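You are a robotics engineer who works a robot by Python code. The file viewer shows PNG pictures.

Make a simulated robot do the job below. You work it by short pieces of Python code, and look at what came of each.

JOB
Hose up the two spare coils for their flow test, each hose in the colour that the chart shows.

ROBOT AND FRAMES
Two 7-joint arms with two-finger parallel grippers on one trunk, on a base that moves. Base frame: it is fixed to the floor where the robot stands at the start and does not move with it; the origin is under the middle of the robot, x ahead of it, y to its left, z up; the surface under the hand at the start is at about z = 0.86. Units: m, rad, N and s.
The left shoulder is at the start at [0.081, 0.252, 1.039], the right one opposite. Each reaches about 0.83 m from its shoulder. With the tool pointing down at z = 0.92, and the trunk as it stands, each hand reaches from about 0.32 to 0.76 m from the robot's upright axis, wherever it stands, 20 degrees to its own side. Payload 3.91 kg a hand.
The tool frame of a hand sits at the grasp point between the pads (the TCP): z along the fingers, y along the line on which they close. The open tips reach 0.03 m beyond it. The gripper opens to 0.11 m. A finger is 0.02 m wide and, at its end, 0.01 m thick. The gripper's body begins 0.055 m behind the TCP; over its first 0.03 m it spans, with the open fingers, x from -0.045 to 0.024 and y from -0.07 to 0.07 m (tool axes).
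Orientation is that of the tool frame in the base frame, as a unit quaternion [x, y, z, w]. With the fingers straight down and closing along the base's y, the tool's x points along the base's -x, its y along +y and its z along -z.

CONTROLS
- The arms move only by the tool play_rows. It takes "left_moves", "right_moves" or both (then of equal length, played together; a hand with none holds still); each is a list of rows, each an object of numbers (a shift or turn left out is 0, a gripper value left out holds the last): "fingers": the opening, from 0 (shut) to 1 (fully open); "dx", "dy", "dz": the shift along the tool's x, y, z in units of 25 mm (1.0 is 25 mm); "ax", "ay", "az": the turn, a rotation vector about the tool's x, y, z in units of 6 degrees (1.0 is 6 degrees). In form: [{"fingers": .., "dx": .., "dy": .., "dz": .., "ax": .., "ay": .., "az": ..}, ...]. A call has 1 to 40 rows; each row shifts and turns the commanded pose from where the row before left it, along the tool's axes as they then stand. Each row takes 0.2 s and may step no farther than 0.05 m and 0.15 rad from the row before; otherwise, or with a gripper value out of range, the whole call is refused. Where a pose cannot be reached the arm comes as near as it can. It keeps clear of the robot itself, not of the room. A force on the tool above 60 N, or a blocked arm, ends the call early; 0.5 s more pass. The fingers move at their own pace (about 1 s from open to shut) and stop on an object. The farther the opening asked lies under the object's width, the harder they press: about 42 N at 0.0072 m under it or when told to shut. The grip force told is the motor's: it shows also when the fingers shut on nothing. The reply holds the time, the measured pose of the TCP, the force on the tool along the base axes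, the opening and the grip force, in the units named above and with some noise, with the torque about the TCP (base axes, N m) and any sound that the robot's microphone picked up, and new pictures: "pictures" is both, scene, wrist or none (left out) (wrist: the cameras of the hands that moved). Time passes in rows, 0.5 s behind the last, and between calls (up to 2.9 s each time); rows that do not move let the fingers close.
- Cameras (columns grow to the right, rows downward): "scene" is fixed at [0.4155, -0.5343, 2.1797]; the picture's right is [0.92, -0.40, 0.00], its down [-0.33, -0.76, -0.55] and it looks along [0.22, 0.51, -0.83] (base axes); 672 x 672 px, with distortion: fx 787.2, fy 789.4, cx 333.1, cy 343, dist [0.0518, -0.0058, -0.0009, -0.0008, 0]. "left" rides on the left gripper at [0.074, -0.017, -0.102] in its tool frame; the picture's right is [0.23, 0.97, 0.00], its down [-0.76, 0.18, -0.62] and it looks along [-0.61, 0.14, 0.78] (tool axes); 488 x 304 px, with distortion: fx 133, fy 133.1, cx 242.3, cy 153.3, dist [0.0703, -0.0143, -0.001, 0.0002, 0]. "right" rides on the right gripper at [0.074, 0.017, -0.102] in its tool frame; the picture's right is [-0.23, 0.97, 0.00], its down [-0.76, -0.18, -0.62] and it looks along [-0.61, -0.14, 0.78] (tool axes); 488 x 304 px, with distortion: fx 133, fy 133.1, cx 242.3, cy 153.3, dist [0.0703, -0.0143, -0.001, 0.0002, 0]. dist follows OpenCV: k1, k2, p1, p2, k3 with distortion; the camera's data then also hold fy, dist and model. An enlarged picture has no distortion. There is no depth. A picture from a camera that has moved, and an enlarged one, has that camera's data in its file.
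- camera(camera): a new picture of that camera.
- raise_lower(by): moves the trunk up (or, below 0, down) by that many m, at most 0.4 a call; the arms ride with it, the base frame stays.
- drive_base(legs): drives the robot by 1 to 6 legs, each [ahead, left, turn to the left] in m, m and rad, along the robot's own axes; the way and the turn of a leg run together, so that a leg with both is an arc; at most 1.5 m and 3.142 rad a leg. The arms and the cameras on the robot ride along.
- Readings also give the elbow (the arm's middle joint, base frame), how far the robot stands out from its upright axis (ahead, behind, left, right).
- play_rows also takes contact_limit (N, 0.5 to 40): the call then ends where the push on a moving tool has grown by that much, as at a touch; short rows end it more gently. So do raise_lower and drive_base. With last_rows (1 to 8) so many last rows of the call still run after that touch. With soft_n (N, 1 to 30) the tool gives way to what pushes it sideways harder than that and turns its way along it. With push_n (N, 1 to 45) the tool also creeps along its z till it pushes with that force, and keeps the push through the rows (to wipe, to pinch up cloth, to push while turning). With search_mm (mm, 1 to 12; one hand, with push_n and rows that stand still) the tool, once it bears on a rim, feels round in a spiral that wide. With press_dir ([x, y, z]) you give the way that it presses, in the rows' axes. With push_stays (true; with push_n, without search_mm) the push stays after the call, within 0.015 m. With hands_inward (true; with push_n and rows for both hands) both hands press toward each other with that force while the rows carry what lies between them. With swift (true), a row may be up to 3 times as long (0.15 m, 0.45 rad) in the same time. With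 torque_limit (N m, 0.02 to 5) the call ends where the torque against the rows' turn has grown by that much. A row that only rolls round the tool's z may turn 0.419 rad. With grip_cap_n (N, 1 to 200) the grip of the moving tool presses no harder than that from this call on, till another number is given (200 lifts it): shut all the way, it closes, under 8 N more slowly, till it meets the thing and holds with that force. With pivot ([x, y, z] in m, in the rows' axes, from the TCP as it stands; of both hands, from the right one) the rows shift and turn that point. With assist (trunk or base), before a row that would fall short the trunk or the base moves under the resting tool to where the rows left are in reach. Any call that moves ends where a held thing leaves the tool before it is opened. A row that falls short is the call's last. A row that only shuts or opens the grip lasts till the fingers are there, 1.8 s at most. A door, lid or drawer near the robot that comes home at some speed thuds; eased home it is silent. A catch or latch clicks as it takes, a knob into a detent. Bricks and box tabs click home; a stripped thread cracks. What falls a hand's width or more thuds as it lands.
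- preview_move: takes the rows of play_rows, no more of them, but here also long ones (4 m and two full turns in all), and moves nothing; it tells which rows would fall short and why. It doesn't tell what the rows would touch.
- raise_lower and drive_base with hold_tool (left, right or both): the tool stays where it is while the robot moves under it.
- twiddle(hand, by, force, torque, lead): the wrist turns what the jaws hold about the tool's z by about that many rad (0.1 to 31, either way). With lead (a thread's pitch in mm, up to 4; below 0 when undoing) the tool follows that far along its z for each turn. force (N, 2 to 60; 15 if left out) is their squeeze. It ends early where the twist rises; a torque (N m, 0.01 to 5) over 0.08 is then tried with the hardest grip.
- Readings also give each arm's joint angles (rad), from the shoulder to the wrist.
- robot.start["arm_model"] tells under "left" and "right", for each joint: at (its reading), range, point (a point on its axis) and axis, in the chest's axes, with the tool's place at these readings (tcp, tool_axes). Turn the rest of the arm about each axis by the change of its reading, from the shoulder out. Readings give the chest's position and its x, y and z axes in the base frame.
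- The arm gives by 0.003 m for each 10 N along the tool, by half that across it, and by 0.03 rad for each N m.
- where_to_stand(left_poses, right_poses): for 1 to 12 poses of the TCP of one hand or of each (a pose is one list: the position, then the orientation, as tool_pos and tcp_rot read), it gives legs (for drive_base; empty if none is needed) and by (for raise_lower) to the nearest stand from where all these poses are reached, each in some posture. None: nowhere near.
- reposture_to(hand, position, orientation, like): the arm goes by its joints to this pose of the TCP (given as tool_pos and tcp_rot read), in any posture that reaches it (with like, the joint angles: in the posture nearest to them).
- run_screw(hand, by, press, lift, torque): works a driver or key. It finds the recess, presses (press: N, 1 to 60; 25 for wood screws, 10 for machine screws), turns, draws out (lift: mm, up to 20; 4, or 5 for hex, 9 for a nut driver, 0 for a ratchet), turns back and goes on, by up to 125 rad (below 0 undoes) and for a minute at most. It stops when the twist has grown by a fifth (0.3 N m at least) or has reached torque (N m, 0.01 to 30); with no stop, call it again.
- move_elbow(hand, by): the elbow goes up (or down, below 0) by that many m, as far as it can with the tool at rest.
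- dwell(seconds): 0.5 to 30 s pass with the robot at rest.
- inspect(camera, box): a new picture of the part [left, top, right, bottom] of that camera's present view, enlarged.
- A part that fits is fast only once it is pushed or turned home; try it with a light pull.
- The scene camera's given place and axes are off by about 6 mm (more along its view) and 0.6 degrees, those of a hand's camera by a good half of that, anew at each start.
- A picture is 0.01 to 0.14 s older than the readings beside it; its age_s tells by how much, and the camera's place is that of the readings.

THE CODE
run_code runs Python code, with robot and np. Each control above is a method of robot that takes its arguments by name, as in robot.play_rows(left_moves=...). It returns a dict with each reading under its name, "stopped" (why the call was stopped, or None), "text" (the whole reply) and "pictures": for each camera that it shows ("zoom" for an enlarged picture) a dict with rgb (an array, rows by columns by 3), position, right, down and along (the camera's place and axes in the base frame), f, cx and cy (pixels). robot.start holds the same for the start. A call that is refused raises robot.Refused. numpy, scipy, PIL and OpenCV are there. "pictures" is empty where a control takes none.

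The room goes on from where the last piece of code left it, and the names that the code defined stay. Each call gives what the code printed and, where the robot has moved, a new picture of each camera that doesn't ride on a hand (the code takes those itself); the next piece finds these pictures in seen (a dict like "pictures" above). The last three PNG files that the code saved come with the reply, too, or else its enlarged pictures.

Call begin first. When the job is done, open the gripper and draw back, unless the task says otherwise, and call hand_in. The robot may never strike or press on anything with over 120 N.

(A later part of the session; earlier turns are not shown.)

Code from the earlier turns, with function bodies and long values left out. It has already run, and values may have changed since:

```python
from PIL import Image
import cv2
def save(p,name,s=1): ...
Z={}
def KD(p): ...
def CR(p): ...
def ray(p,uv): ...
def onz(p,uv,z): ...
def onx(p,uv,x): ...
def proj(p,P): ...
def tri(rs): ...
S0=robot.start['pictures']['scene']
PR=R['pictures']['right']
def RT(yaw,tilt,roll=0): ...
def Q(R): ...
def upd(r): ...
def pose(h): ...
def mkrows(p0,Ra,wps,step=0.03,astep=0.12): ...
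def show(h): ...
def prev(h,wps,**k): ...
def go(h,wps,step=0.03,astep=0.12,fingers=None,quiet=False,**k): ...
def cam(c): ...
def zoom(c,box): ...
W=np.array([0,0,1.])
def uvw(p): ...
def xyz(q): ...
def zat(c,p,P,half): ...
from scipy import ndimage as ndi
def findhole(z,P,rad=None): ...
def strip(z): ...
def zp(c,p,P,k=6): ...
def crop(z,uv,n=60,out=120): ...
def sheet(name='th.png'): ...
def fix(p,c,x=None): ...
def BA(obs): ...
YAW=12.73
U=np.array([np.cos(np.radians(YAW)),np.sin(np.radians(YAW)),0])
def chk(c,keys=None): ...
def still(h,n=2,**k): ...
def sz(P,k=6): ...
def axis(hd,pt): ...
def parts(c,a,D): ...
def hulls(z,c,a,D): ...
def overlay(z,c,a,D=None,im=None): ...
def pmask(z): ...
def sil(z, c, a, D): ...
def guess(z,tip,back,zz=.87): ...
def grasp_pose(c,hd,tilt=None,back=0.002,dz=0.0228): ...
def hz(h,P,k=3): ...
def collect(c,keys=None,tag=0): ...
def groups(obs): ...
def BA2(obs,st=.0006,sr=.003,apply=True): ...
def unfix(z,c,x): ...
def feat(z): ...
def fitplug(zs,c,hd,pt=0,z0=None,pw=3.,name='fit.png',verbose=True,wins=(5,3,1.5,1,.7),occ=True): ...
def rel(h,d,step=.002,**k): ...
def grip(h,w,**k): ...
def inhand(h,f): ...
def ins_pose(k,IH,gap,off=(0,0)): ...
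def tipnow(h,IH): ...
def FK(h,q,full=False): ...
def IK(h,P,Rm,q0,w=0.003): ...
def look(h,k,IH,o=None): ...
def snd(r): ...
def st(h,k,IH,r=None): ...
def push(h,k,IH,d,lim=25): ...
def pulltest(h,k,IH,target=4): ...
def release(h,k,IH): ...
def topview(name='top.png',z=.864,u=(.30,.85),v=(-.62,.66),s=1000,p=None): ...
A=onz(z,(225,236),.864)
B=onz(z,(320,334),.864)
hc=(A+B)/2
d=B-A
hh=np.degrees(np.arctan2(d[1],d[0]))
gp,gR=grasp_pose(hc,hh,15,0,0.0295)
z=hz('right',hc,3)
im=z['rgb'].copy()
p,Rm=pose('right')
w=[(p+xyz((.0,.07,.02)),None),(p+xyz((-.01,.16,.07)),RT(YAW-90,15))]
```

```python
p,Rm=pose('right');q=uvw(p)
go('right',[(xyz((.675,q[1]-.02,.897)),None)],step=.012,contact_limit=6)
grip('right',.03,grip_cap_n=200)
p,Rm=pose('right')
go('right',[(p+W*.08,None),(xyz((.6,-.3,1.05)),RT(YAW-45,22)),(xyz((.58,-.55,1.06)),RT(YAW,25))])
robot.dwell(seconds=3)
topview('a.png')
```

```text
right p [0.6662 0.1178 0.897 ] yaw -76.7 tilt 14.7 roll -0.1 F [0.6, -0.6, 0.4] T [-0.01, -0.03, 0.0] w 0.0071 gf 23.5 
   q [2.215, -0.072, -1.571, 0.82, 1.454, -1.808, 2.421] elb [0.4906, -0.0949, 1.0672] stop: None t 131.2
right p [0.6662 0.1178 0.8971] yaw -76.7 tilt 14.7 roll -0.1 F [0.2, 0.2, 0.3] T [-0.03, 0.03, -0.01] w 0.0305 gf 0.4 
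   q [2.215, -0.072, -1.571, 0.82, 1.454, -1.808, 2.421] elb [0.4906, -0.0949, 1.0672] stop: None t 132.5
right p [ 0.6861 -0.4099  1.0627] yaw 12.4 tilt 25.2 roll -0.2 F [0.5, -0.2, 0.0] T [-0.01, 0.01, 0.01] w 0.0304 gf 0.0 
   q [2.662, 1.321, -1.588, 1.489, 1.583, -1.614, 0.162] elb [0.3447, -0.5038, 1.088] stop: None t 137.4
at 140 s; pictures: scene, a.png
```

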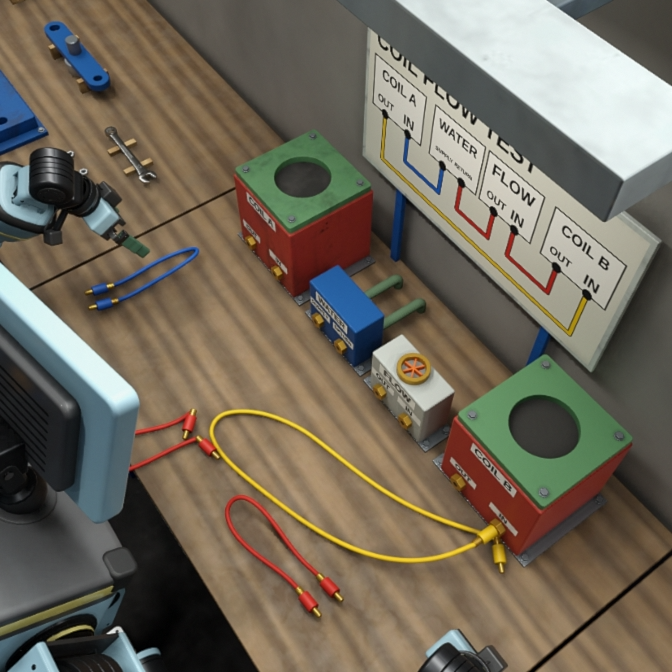

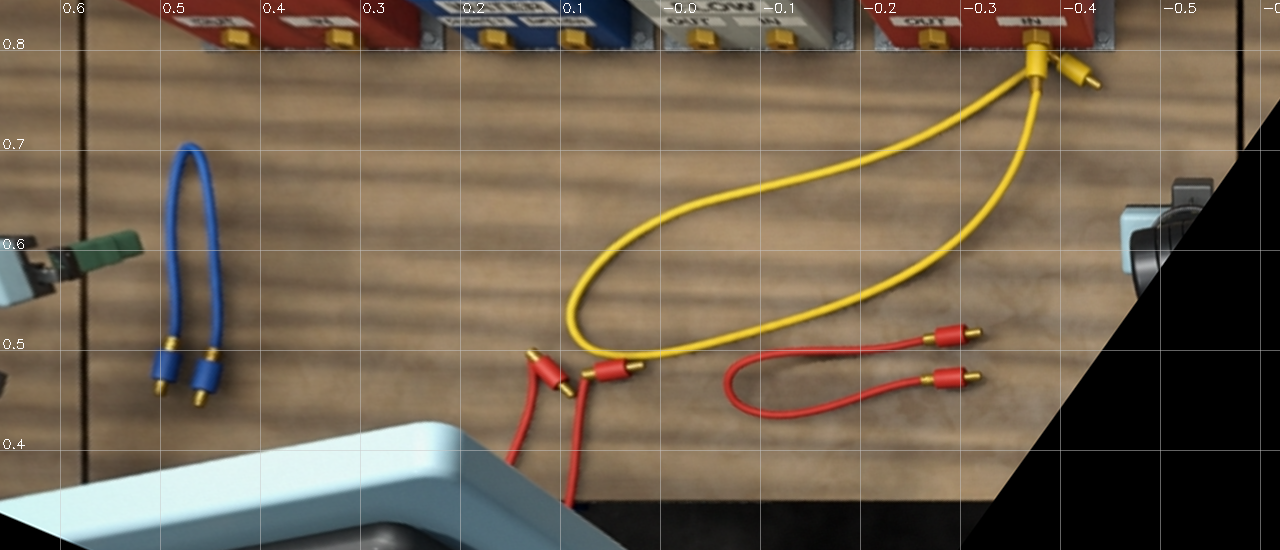

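```python
from scipy.interpolate import splprep,splev
from scipy.optimize import minimize
S0f=fix(S0,'scene')
pts=[(361,530),(340,503),(315,470),(290,430),(270,390),(256,350),(249,318),(253,297),(268,289),(287,296),(302,316),(310,345),(314,380),(321,415),(337,455),(360,490),(383,520)]
C=np.array([uvw(onz(S0f,p,.864))[:2] for p in pts]);tck,_=splprep(C.T,s=2e-5);cc=np.array(splev(np.linspace(0,1,600),tck)).T
s=np.r_[0,np.cumsum(np.linalg.norm(np.diff(cc,axis=0),axis=1))];Ly=s[-1];N=40
cs=np.array([np.interp(np.linspace(0,Ly,N+1),s,cc[:,i]) for i in(0,1)]).T;th0=np.unwrap(np.arctan2(*np.diff(cs,axis=0).T[::-1]));print('L',Ly,np.degrees(th0[[0,-1]]))
def shape(th,p0): return p0+np.vstack([[0,0],np.cumsum(np.c_[np.cos(th),np.sin(th)]*Ly/N,0)])
im=np.array(Image.open('a.png'))
for k0,col in((np.diff(th0),(0,255,0)),(0*np.diff(th0),(255,0,255))):
    p0=np.array([.743,-.385]);p1=np.array([.743,.385])
    f=lambda th:np.sum((np.diff(th)-k0)**2)+.5*(th[0]-np.pi)**2+.5*th[-1]**2
    r=minimize(f,np.linspace(np.pi,0,N),constraints=dict(type='eq',fun=lambda th:shape(th,p0)[-1]-p1));P=shape(r.x,p0)
    cv2.polylines(im,[np.c_[(.66-P[:,1])*1000,(.85-P[:,0])*1000].astype(np.int32)],False,col,2)
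Image.fromarray(im).save('b.png')
go('left',[(xyz((.50,.28,1.06)),RT(YAW-60,15))]);still('left')
save(cam('left'),'c.png',2)
save(sz(xyz((.46,.09,.87)),6),'d.png')
```

```text
L 1.1734907259292036 [ 92.7784 -86.6925]
left p [0.4252 0.3817 1.0607] yaw -47.4 tilt 15.0 roll -0.2 F [0.0, 0.0, -0.3] T [-0.01, -0.03, 0.03] w 0.1102 gf 0.0 
   q [2.224, 1.051, -0.997, 1.974, 1.897, -1.871, -0.009] elb [0.1999, 0.5847, 1.0722] stop: None t 142.7
at 143 s; pictures: scene, b.png, c.png, d.png
```

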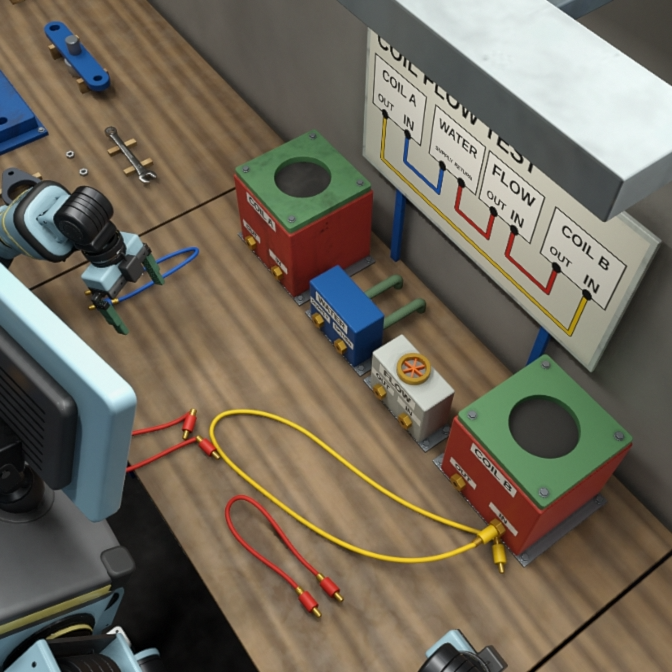

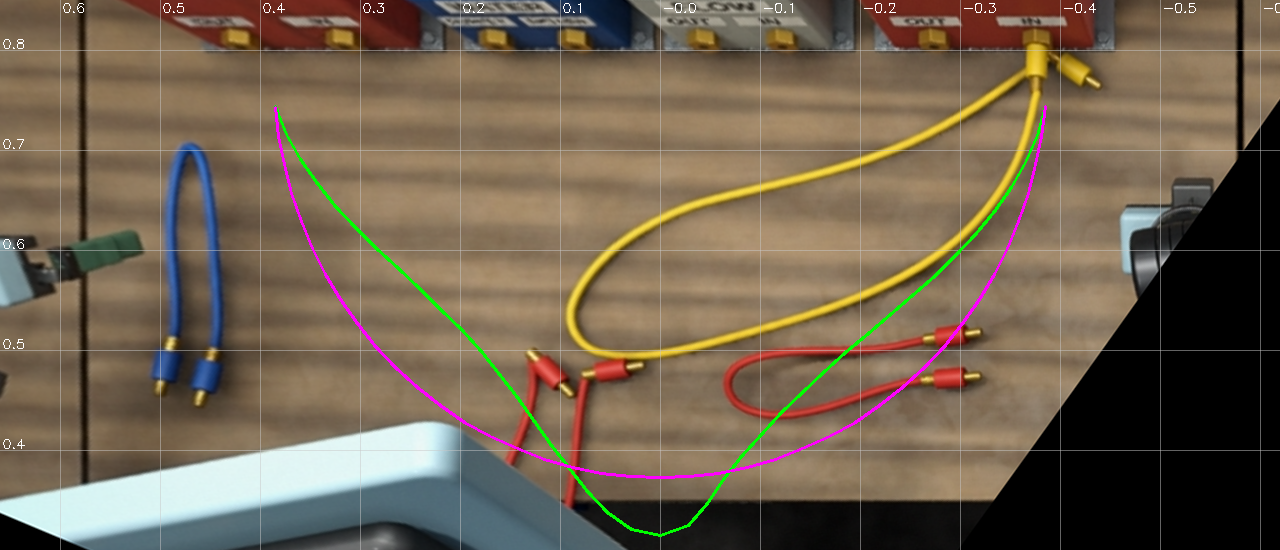

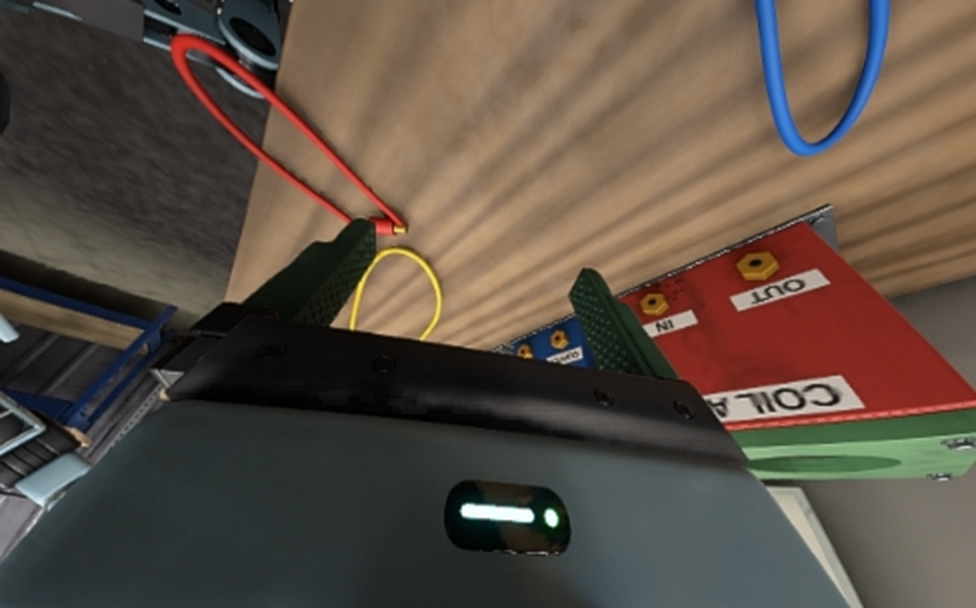

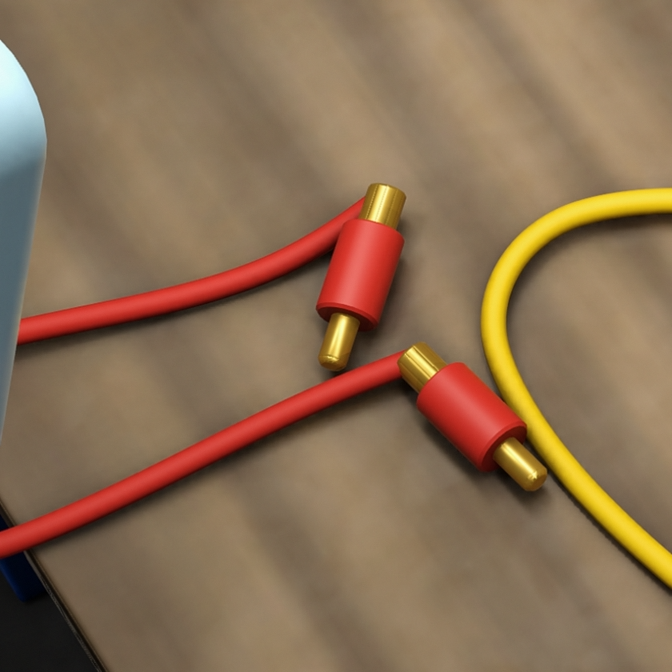

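```python
z=sz(xyz((.46,.09,.87)),6)
A=onz(z,(60,322),.864);B=onz(z,(220,288),.864);print(uvw(A),uvw(B))
hc=(A+B)/2;d=B-A;hh=np.degrees(np.arctan2(d[1],d[0]));print(hh-YAW)
gp,gR=grasp_pose(hc,hh,8,0,0.0285)
w=[(gp+W*.10,gR),(gp+W*.025,gR)]
r=prev('left',w+[(gp,gR),(xyz((.66,.3,.93)),RT(YAW-10,8))])
if 'every row' in r['text']:
    go('left',w[:1],fingers=.03/.11);go('left',w[1:],step=.015);still('left')
    z=hz('left',hc,3);im=z['rgb'].copy()
    for P in(A,B):cv2.circle(im,tuple(int(v) for v in proj(z,P)),3,(255,0,255),-1)
    save(dict(rgb=im),'a.png',2)
```

```text
[0.3935 0.1482 0.864 ] [0.4396 0.1297 0.864 ]
-21.81965603501097
every row is in reach
left p [0.372  0.2307 0.9923] yaw -8.6 tilt 7.9 roll -0.1 F [-0.2, 0.6, -0.1] T [-0.03, -0.01, -0.01] w 0.0302 gf 0.0 
   q [2.276, 0.726, -1.201, 2.342, 1.829, -1.784, 1.288] elb [0.2887, 0.5229, 1.0932] stop: None t 145.0
left p [0.3712 0.2284 0.92  ] yaw -9.2 tilt 7.9 roll -0.1 F [-0.8, 0.2, -0.9] T [-0.02, 0.0, 0.0] w 0.0302 gf 0.0 
   q [2.224, 0.754, -1.365, 2.419, 1.656, -1.662, 1.293] elb [0.2868, 0.5313, 1.06] stop: None t 146.8
at 147 s; pictures: scene, a.png
```

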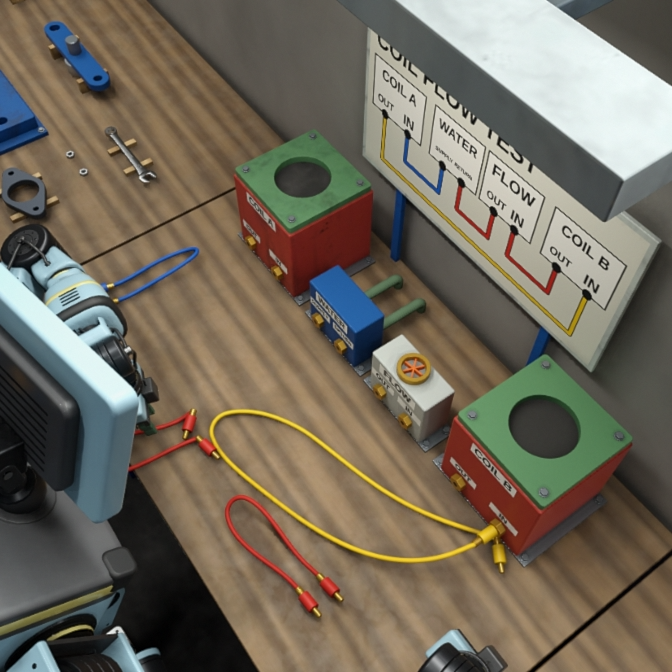

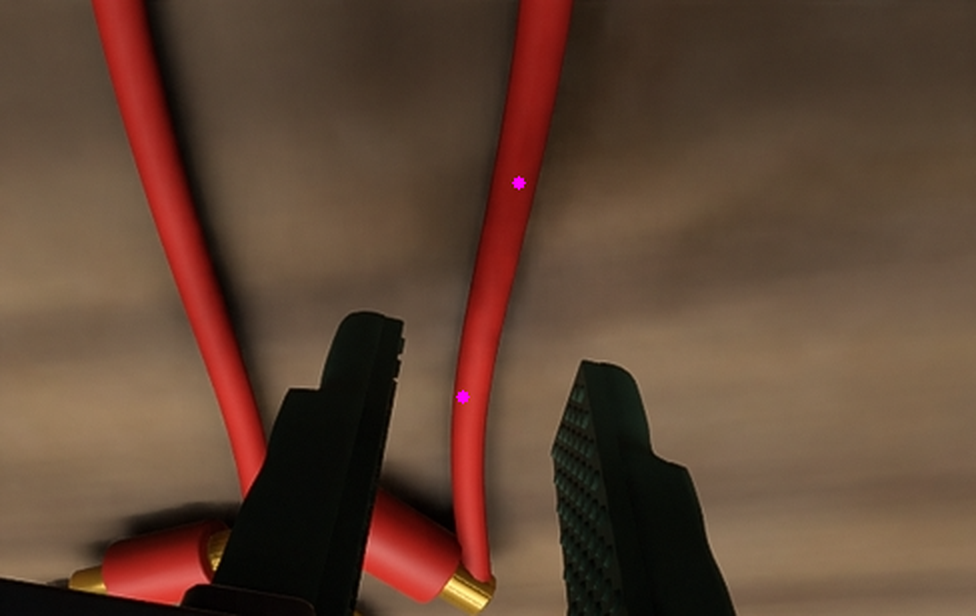

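```python
go('left',[(gp+W*.008,gR)],step=.008)
go('left',[(gp-W*.001,gR)],step=.002,contact_limit=3)
grip('left',0,grip_cap_n=18)
p,Rm=pose('left')
go('left',[(p+W*.03,None),(xyz((.47,.25,.95)),None)],step=.012)
topview('a.png');save(cam('left'),'b.png',2)
```

```text
left p [0.3719 0.2282 0.9003] yaw -9.4 tilt 8.1 roll 0.6 F [-0.5, -1.4, 0.4] T [-0.01, 0.02, 0.0] w 0.0302 gf 0.1 
   q [2.182, 0.75, -1.401, 2.433, 1.587, -1.649, 1.302] elb [0.2906, 0.5309, 1.052] stop: None t 148.1
left p [0.3724 0.2281 0.8899] yaw -8.8 tilt 7.9 roll 0.0 F [0.1, 0.4, -0.7] T [0.04, 0.02, 0.01] w 0.0302 gf 0.3 
   q [2.161, 0.756, -1.412, 2.438, 1.56, -1.637, 1.309] elb [0.2869, 0.5319, 1.0433] stop: None t 149.5
left p [0.3723 0.228  0.8899] yaw -8.8 tilt 7.9 roll 0.0 F [-0.2, 0.1, 0.8] T [-0.03, -0.02, 0.04] w 0.0072 gf 16.5 
   q [2.161, 0.756, -1.414, 2.438, 1.56, -1.637, 1.309] elb [0.2869, 0.5319, 1.0433] stop: None t 151.5
left p [0.4034 0.3462 0.9497] yaw -8.8 tilt 7.8 roll 0.0 F [-0.5, 0.3, 0.2] T [0.0, 0.06, 0.04] w 0.0072 gf 16.1 
   q [2.185, 1.073, -1.274, 2.264, 1.691, -1.716, 0.833] elb [0.1957, 0.5856, 1.0598] stop: None t 154.8
at 156 s; pictures: scene, a.png, b.png
```

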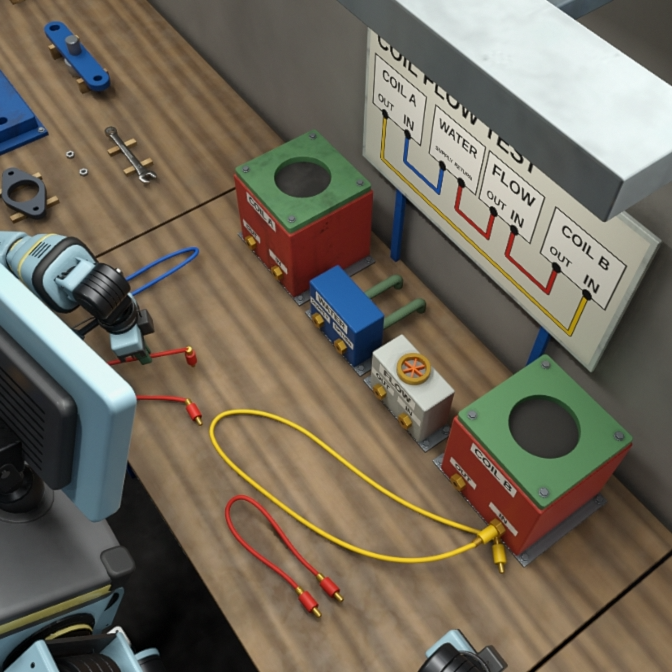

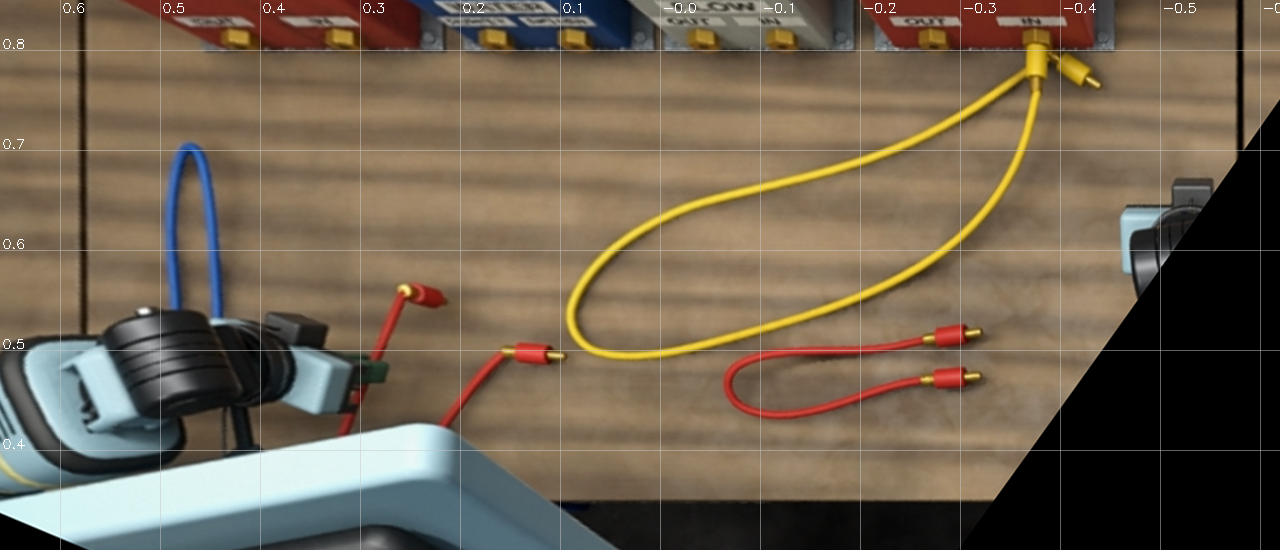

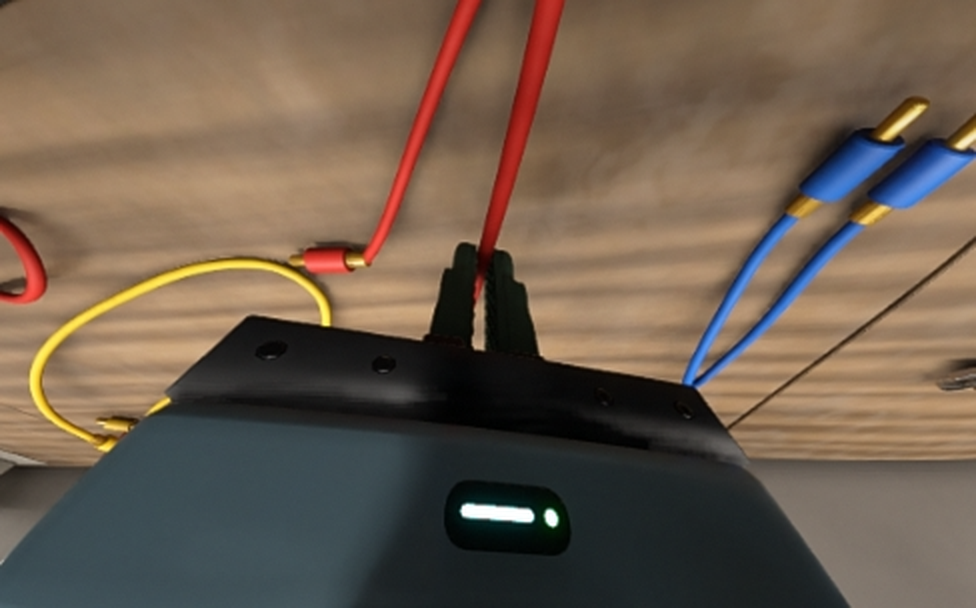

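```python
Rp=RT(YAW-5,8)
w=[(xyz((.58,.33,.95)),Rp),(xyz((.675,.34,.95)),Rp),(xyz((.65,.34,.915)),Rp),(xyz((.61,.34,.895)),Rp),(xyz((.585,.34,.893)),Rp)]
prev('left',w)
go('left',w,step=.012)
topview('a.png');save(cam('left'),'b.png',2)
```

```text
every row is in reach
left p [0.4964 0.4598 0.8932] yaw 7.7 tilt 7.8 roll -0.4 F [0.7, 0.1, -0.5] T [0.01, -0.03, 0.02] w 0.0072 gf 16.8 
   q [2.047, 1.077, -1.33, 1.827, 1.482, -1.616, 0.654] elb [0.1922, 0.5877, 1.0335] stop: None t 162.7
at 163 s; pictures: scene, a.png, b.png
```

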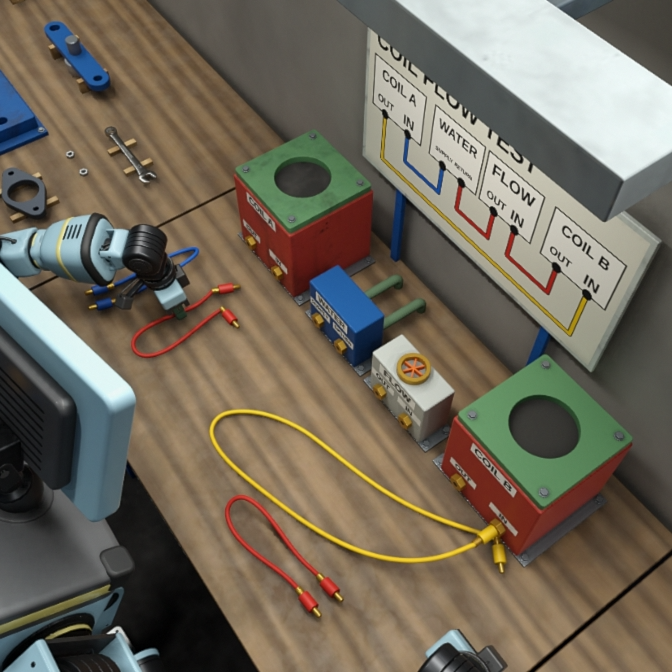

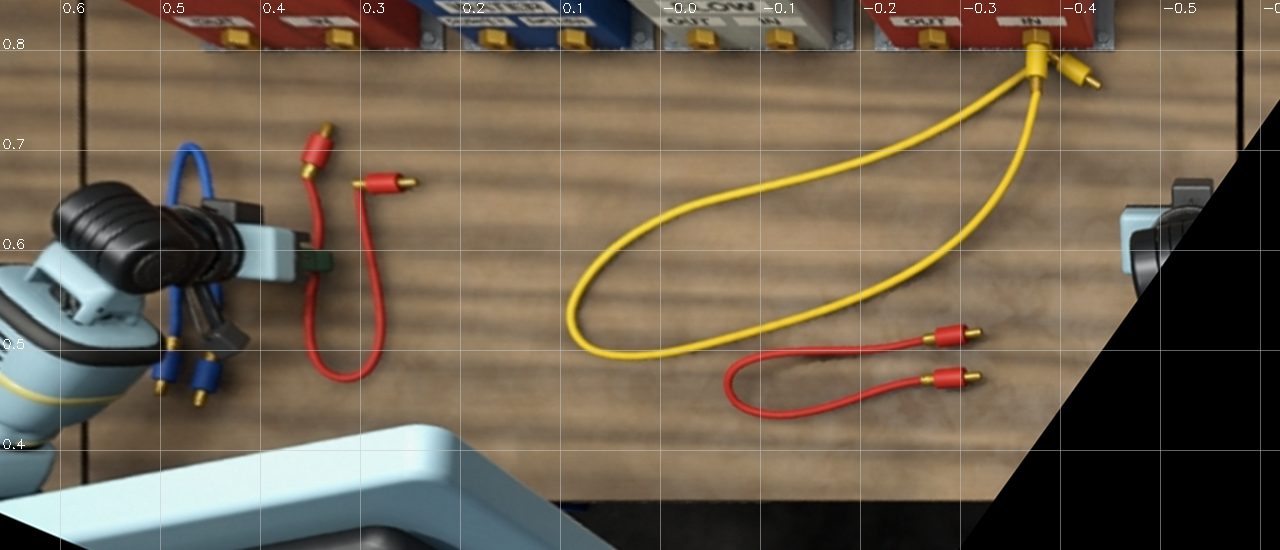

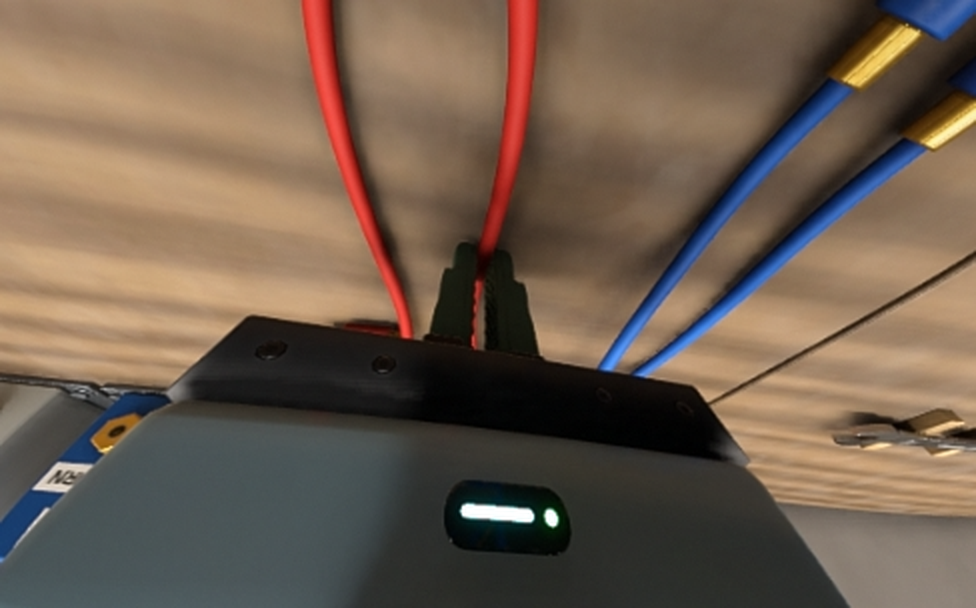

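```python
grip('left',.03,grip_cap_n=200)
p,Rm=pose('left');go('left',[(p+W*.08,None),(xyz((.55,.42,1.08)),RT(YAW,25))])
print('things right',uvw(onz(fix(PR,'right'),(118,178),.86)),uvw(onz(fix(PR,'right'),(100,195),.86)))
def scene_plug(u,v,hdrel,name='a.png'):
    c=xyz((u,v,.871));z=sz(c,6);return fitplug([z],c,YAW+hdrel,3,z0=.871,name=name,wins=(7,5,3,1.5,1,.7)),z
def hover(h,f,tilt=30,via=(),op=.032,back=.002):
    c,hd,pt=f;gp,gR=grasp_pose([c[0],c[1],.8703],hd,tilt,back,.0222)
    w=list(via)+[(gp+W*.11,gR)];r=prev(h,w+[(gp,gR)])
    if 'every row' not in r['text']: return None
    go(h,w,fingers=op/.11,quiet=True);go(h,[(gp+W*.032,gR)],step=.02,quiet=True);still(h);show(h)
    z=hz(h,c,4);return fitplug([z],c,hd,pt,z0=.8712,name='b.png')
def take(h,f,tilt=30,back=.002):
    c,hd,pt=f;gp,gR=grasp_pose([c[0],c[1],.8703],hd,tilt,back,.0222)
    go(h,[(gp+W*.014,gR)],step=.008,quiet=True,contact_limit=4)
    r=go(h,[(gp-W*.0008,gR)],step=.003,contact_limit=3)
    if pose(h)[0][2]>.897: print('stopped high');save(hz(h,c,3),'c.png',2);return None
    still(h);pre=fitplug([hz(h,c,4)],c,hd,pt,z0=c[2],name='c.png');IH=inhand(h,pre)
    grip(h,0,grip_cap_n=200)
    return IH
f,z=scene_plug(.515,-.291,-87)
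f2=hover('right',f,via=[(xyz((.52,-.42,1.04)),RT(YAW-45,28))])
```

```text
left p [0.4964 0.4599 0.8932] yaw 7.7 tilt 7.8 roll -0.4 F [0.2, 0.0, -0.5] T [0.01, -0.01, 0.02] w 0.0303 gf 0.1 
   q [2.047, 1.079, -1.33, 1.827, 1.482, -1.616, 0.654] elb [0.1922, 0.5877, 1.0335] stop: None t 163.6
left p [0.442  0.5329 1.0803] yaw 13.0 tilt 25.4 roll 0.0 F [-0.8, -0.4, -0.9] T [-0.01, 0.0, 0.0] w 0.0303 gf 0.1 
   q [2.302, 1.269, -1.075, 1.868, 1.545, -1.805, 0.585] elb [0.1251, 0.6, 1.0731] stop: None t 165.7
things right [ 0.4609 -0.7626  0.86  ] [ 0.5054 -0.9438  0.86  ]
plug [ 0.5656 -0.1739  0.871 ] uvw [ 0.5134 -0.2942  0.871 ] hd -70.7 (rel -83.4) pitch 6.6 medres 0.11 [51]
every row is in reach
right p [ 0.5612 -0.1597  0.926 ] yaw -70.5 tilt 29.9 roll -0.1 F [0.7, -0.1, 0.0] T [0.01, -0.01, -0.03] w 0.0322 gf 0.0 
   q [2.583, 0.745, -1.923, 2.056, 1.595, -1.852, 2.669] elb [0.467, -0.3656, 1.1424] stop: None t 170.3
plug [ 0.566  -0.1773  0.8714] uvw [ 0.513  -0.2976  0.8714] hd -71.2 (rel -83.9) pitch 13.9 medres 0.08 [45]
at 170 s; pictures: scene, a.png, b.png
```

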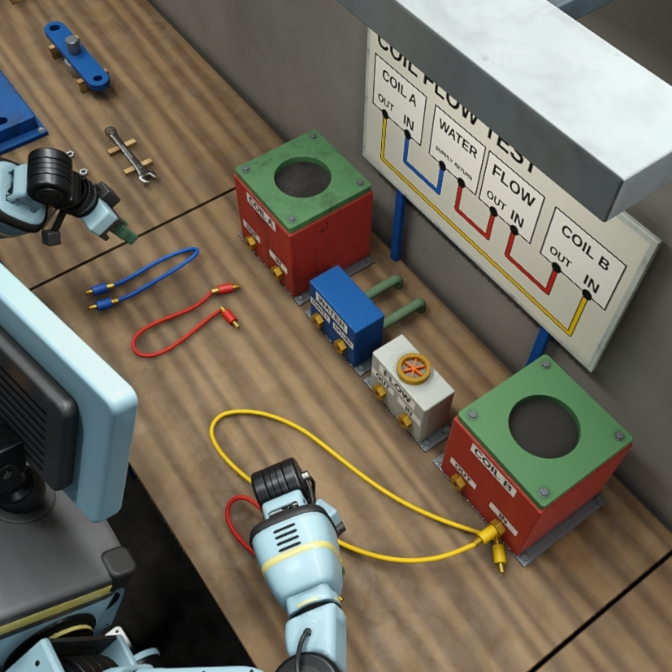

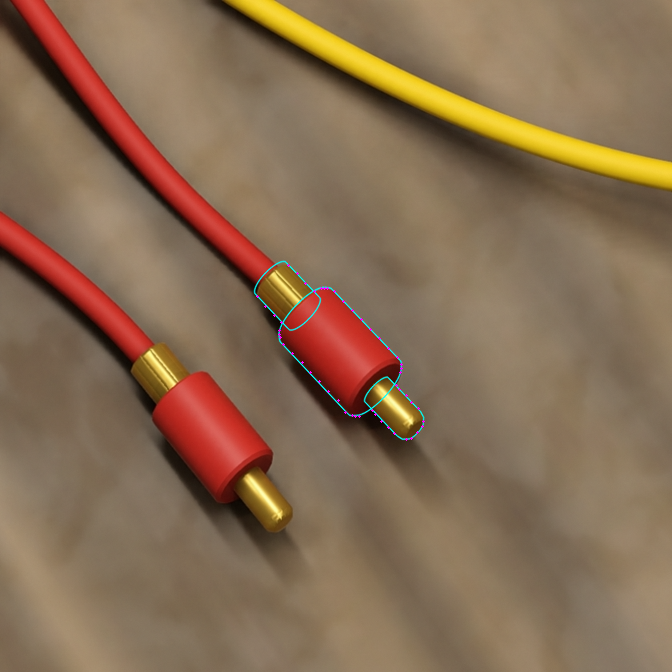

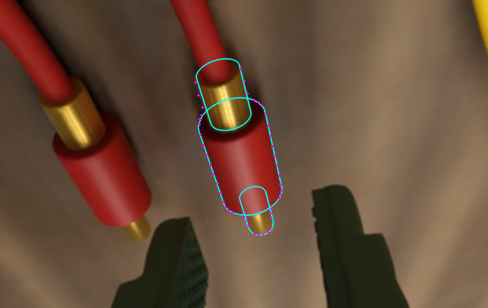

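```python
def zc(pt): return .860+.01*np.cos(np.radians(pt))+.015*abs(np.sin(np.radians(pt)))
f3=(np.array([f2[0][0],f2[0][1]+.002,zc(12)]),f2[1],12)
IHr=take('right',f3)
p,Rm=pose('right')
w=[(p+W*.015,None),(xyz((.53,-.44,.91)),RT(YAW-70,30))]
go('right',w,step=.012)
topview('a.png',v=(-.7,.58));save(cam('right'),'b.png',2)
```

```text
right p [ 0.5592 -0.1614  0.8916] yaw -71.1 tilt 29.8 roll -0.1 F [0.0, 0.8, 0.7] T [0.03, -0.02, 0.03] w 0.0322 gf 0.2 
   q [2.517, 0.75, -1.951, 2.073, 1.531, -1.812, 2.709] elb [0.4687, -0.3666, 1.1235] stop: None t 173.1
plug [ 0.5658 -0.1768  0.8729] uvw [ 0.513  -0.2971  0.8729] hd -71.5 (rel -84.2) pitch 13.2 medres 0.08 [42]
in hand c [-0.0052  0.0013  0.0245] axis [-0.9584 -0.006   0.2852] tilt needed 16.6, side -0.3
right p [ 0.5592 -0.1613  0.8916] yaw -71.1 tilt 29.8 roll -0.1 F [-0.2, 0.0, 0.4] T [-0.05, -0.01, -0.01] w 0.0183 gf 41.6 
   q [2.517, 0.75, -1.951, 2.073, 1.531, -1.812, 2.709] elb [0.4687, -0.3666, 1.1235] stop: None t 174.5
right p [ 0.615  -0.3129  0.9099] yaw -57.4 tilt 30.1 roll 0.1 F [-0.6, -0.3, -0.9] T [0.02, -0.05, 0.01] w 0.0183 gf 42.1 
   q [2.634, 1.187, -2.028, 2.053, 1.25, -1.717, 2.019] elb [0.3819, -0.4789, 1.0958] stop: None t 178.2
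at 178 s; pictures: scene, c.png, a.png, b.png
```

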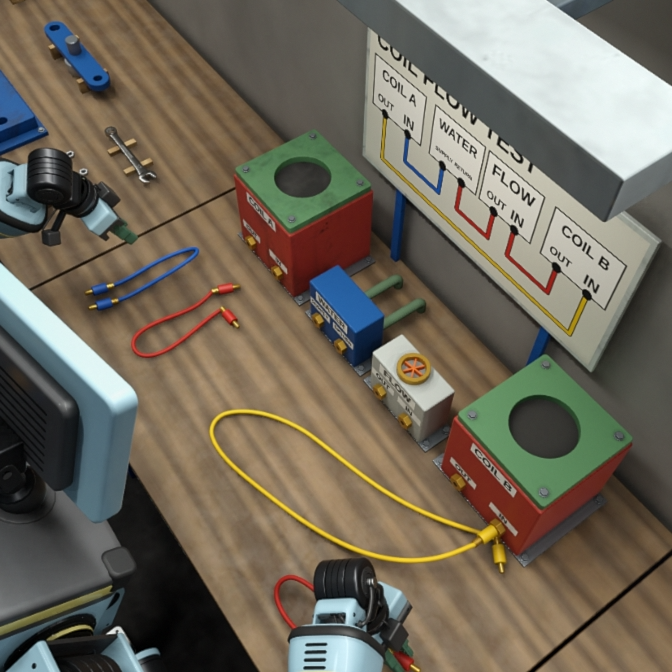

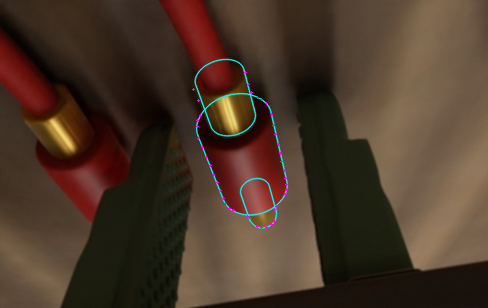

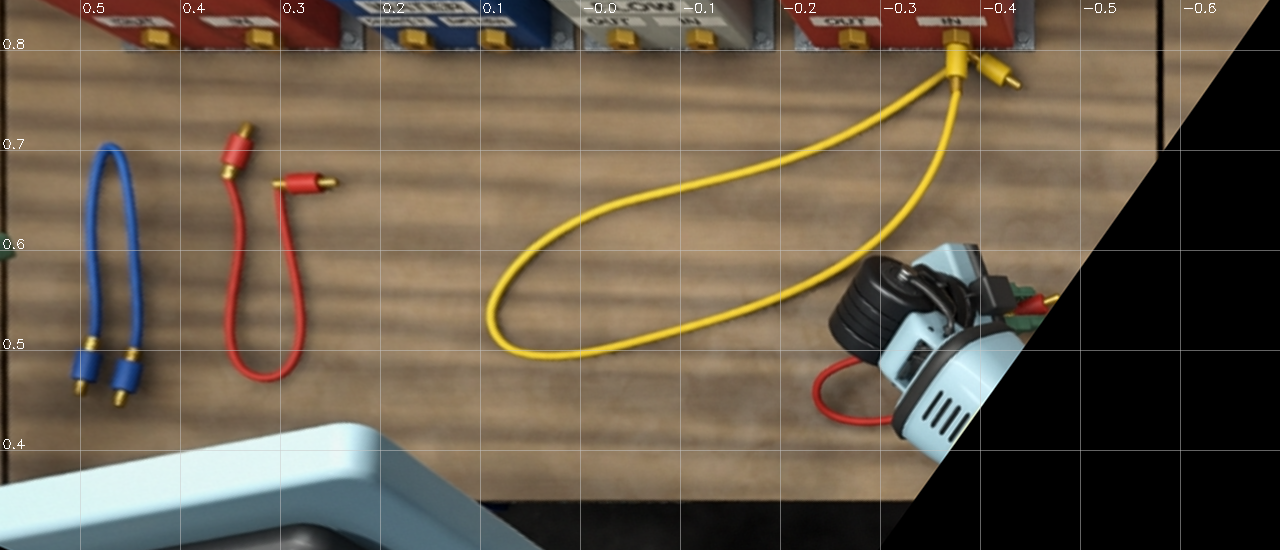

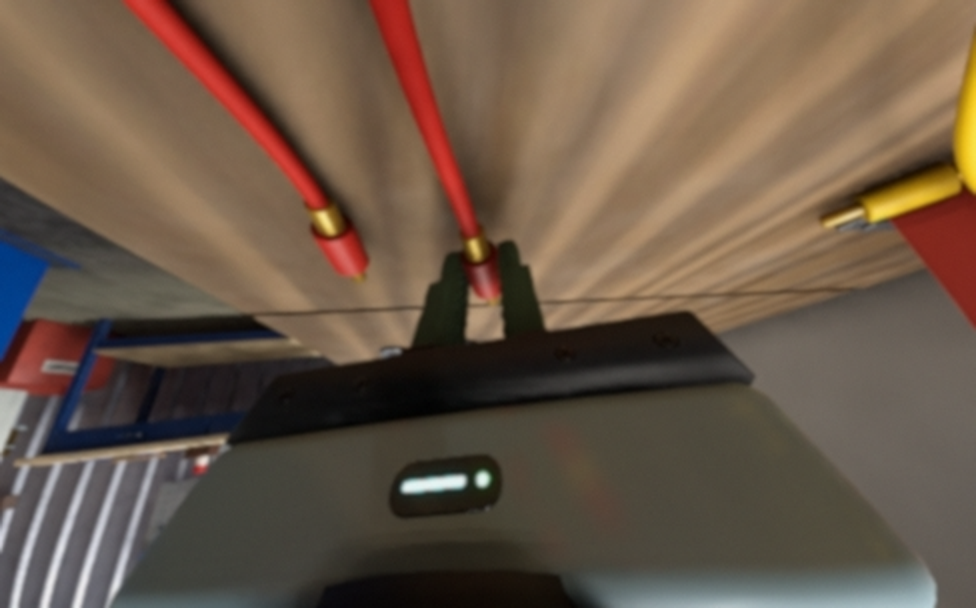

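```python
w=[(xyz((.58,-.50,.91)),RT(YAW-45,30)),(xyz((.675,-.525,.905)),RT(YAW-15,30))]
prev('right',w)
go('right',w,step=.012)
go('right',[(xyz((.675,-.525,.892)),None)],step=.004,contact_limit=3)
grip('right',.034)
p,Rm=pose('right');go('right',[(p+W*.07,None),(xyz((.56,-.48,1.07)),RT(YAW,15))]);still('right')
topview('a.png',v=(-.7,.58));save(cam('right'),'b.png',2)
```

```text
every row is in reach
right p [ 0.7734 -0.3641  0.9047] yaw -2.4 tilt 30.2 roll -0.2 F [-0.6, -0.1, -1.6] T [0.01, -0.02, -0.01] w 0.0183 gf 41.7 
   q [2.487, 1.164, -1.957, 1.456, 1.417, -1.063, 0.602] elb [0.3926, -0.4743, 1.0857] stop: None t 181.7
right p [ 0.7742 -0.3637  0.8926] yaw -2.4 tilt 30.2 roll -0.2 F [-0.2, 0.6, -0.6] T [0.02, -0.01, -0.03] w 0.0183 gf 41.9 
   q [2.461, 1.166, -1.958, 1.463, 1.403, -1.037, 0.618] elb [0.395, -0.4738, 1.0801] stop: None t 183.1
right p [ 0.7743 -0.364   0.8928] yaw -2.1 tilt 29.9 roll -0.0 F [0.2, 0.2, 0.8] T [0.01, 0.01, 0.01] w 0.0343 gf 0.1 
   q [2.459, 1.164, -1.957, 1.457, 1.412, -1.04, 0.606] elb [0.3938, -0.4748, 1.0786] stop: None t 184.2
right p [ 0.6509 -0.3423  1.0683] yaw 12.5 tilt 15.2 roll -0.3 F [0.6, -0.1, 0.2] T [0.0, 0.03, 0.01] w 0.0343 gf 0.2 
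   q [2.719, 1.234, -1.653, 1.606, 1.676, -1.768, 0.374] elb [0.3608, -0.4925, 1.1134] stop: None t 186.5
at 187 s; pictures: scene, a.png, b.png
```

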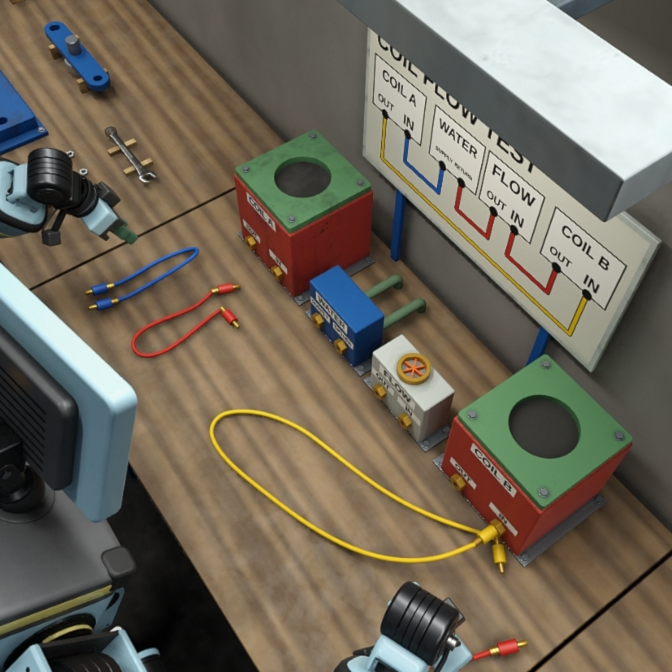

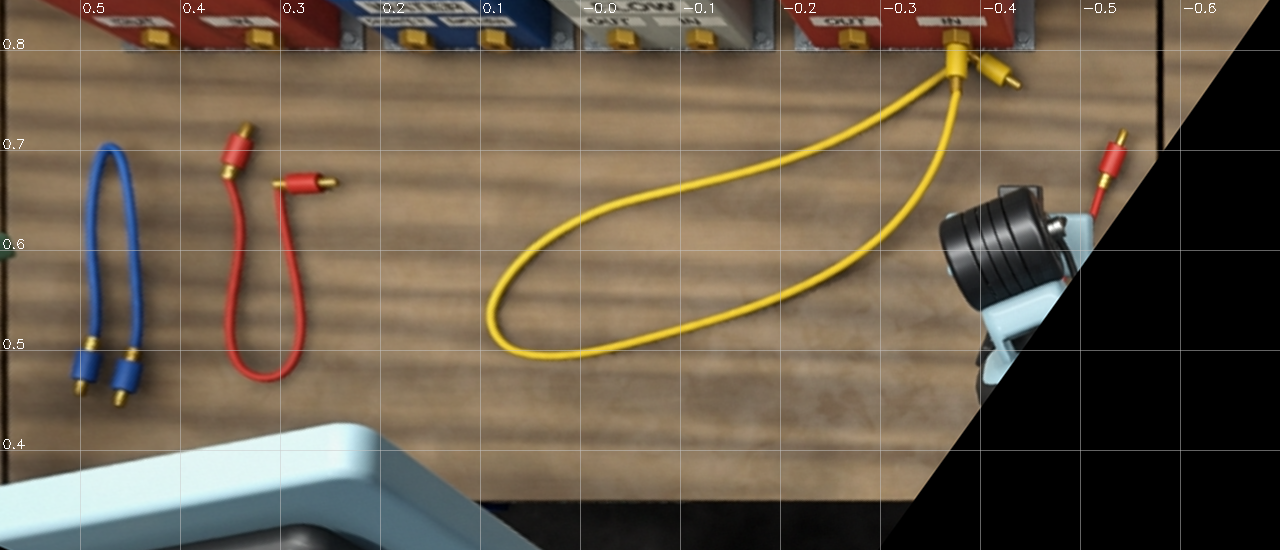

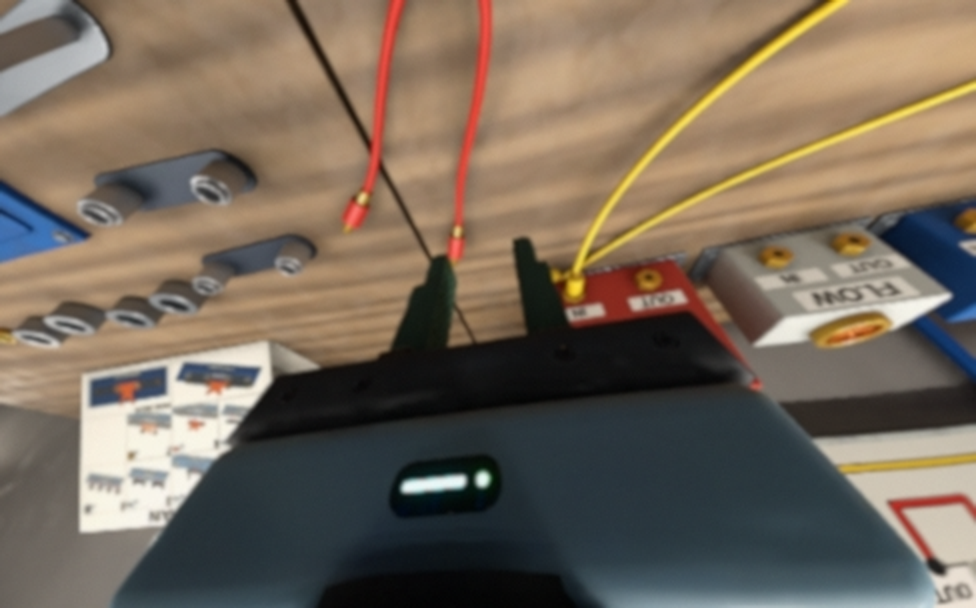

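```python
def strand(u,v,hdrel,L=.02,zz=.864):
    c=xyz((u,v,zz));z=sz(c,6);f,_=feat(z);a=axis(YAW+hdrel,0);n=np.cross(W,a);out=[]
    for s in(-L,L):
        t=np.linspace(-.015,.015,121);q=proj(z,c+a*s+np.outer(t,n));pr=ndi.map_coordinates(f,[q[:,1],q[:,0]],order=1)
        m=pr>(pr.max()+np.median(pr))/2;out.append(c+a*s+n*t[m].mean())
    print(uvw(out[0]),uvw(out[1]));return out
A,B=strand(.668,-.11,-78)
hc=(A+B)/2;d=B-A;hh=np.degrees(np.arctan2(d[1],d[0]));print(hh-YAW)
gp,gR=grasp_pose(hc,hh,20,-.004,0.0285)
w=[(xyz((.60,.15,1.06)),RT(YAW-40,25)),(gp+W*.10,gR),(gp+W*.025,gR)]
r=prev('left',w+[(gp,gR),(xyz((.68,.08,.90)),RT(YAW-92,20))])
if 'every row' in r['text']:
    go('left',w[:2]);go('left',w[2:],step=.015);still('left')
    z=hz('left',hc,3);im=z['rgb'].copy()
    for P in(A,B):cv2.circle(im,tuple(int(v) for v in proj(z,P)),3,(255,0,255),-1)
    save(dict(rgb=im),'a.png',2)
```

```text
[ 0.6599 -0.0913  0.864 ] [ 0.6692 -0.1302  0.864 ]
-76.56790381583542
every row is in reach
left p [0.6685 0.0411 0.9944] yaw -64.4 tilt 19.8 roll 0.2 F [-0.5, 0.4, 0.0] T [0.0, -0.04, -0.02] w 0.0303 gf 0.0 
   q [2.225, -0.112, -1.225, 0.871, 1.529, -1.552, -0.351] elb [0.403, 0.277, 1.0853] stop: None t 191.5
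left p [0.6706 0.0445 0.9166] yaw -63.8 tilt 20.2 roll -0.0 F [-0.2, 0.9, -0.6] T [-0.03, -0.02, 0.0] w 0.0303 gf 0.0 
   q [2.096, -0.061, -1.257, 0.981, 1.452, -1.464, -0.312] elb [0.4095, 0.2996, 1.0315] stop: None t 193.2
at 194 s; pictures: scene, a.png
```

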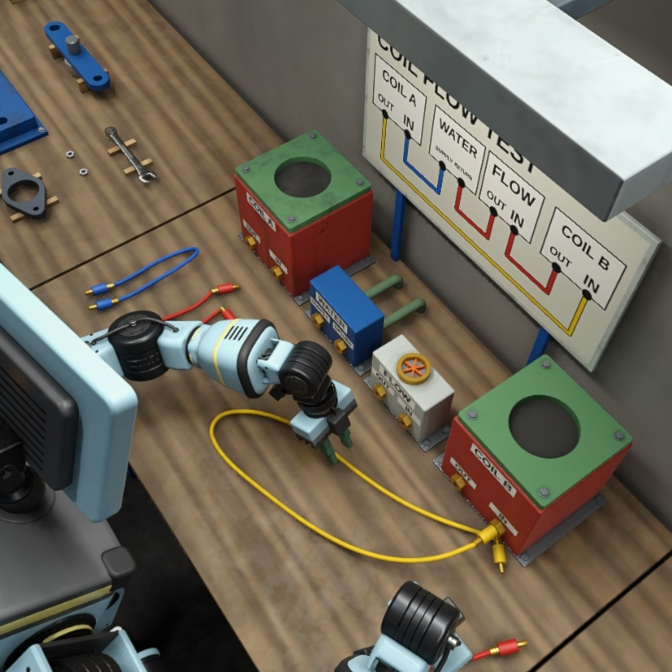

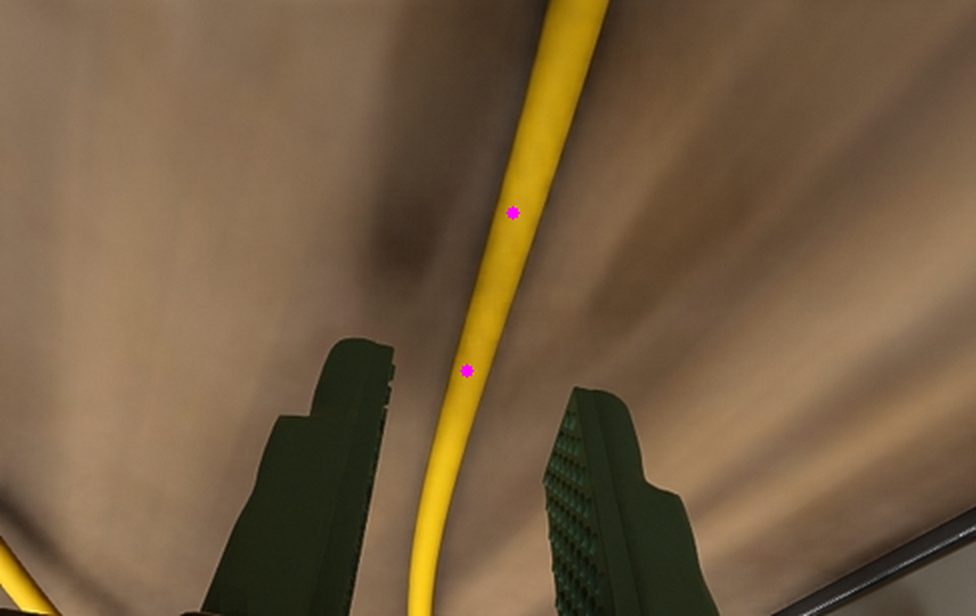

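```python
go('left',[(gp+W*.008,gR)],step=.008)
go('left',[(gp-W*.002,gR)],step=.002,contact_limit=3)
grip('left',0,grip_cap_n=22)
p,Rm=pose('left')
go('left',[(p+W*.008,None),(xyz((.665,-.02,.905)),RT(YAW-84,20)),(xyz((.665,.07,.91)),RT(YAW-97,20))],step=.01,astep=.04)
robot.dwell(seconds=2)
topview('a.png')
```

```text
left p [0.6667 0.0445 0.9004] yaw -63.6 tilt 20.2 roll 0.0 F [-0.6, -0.6, 0.3] T [0.0, 0.03, -0.02] w 0.0303 gf 0.0 
   q [2.068, -0.052, -1.265, 1.004, 1.435, -1.445, -0.307] elb [0.4062, 0.2981, 1.0201] stop: None t 194.6
left p [0.6704 0.0432 0.8916] yaw -63.8 tilt 20.3 roll 0.0 F [0.1, -0.6, 1.2] T [0.02, 0.01, 0.02] w 0.0303 gf 0.0 
   q [2.056, -0.063, -1.269, 0.976, 1.426, -1.431, -0.326] elb [0.4052, 0.2945, 1.0181] stop: None t 196.2
left p [0.6702 0.0434 0.8916] yaw -64.1 tilt 20.0 roll 0.0 F [0.3, -0.1, 2.4] T [-0.04, 0.01, -0.01] w 0.0071 gf 34.0 
   q [2.056, -0.063, -1.269, 0.974, 1.426, -1.435, -0.332] elb [0.4052, 0.2945, 1.0181] stop: None t 197.9
left p [0.6321 0.2142 0.909 ] yaw -84.0 tilt 20.1 roll -0.2 F [-0.2, -0.6, -0.7] T [-0.01, -0.01, 0.09] w 0.0071 gf 33.5 
   q [2.025, 0.358, -1.192, 1.255, 1.606, -1.602, -0.799] elb [0.367, 0.4267, 1.0117] stop: None t 202.4
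at 205 s; pictures: scene, a.png
```

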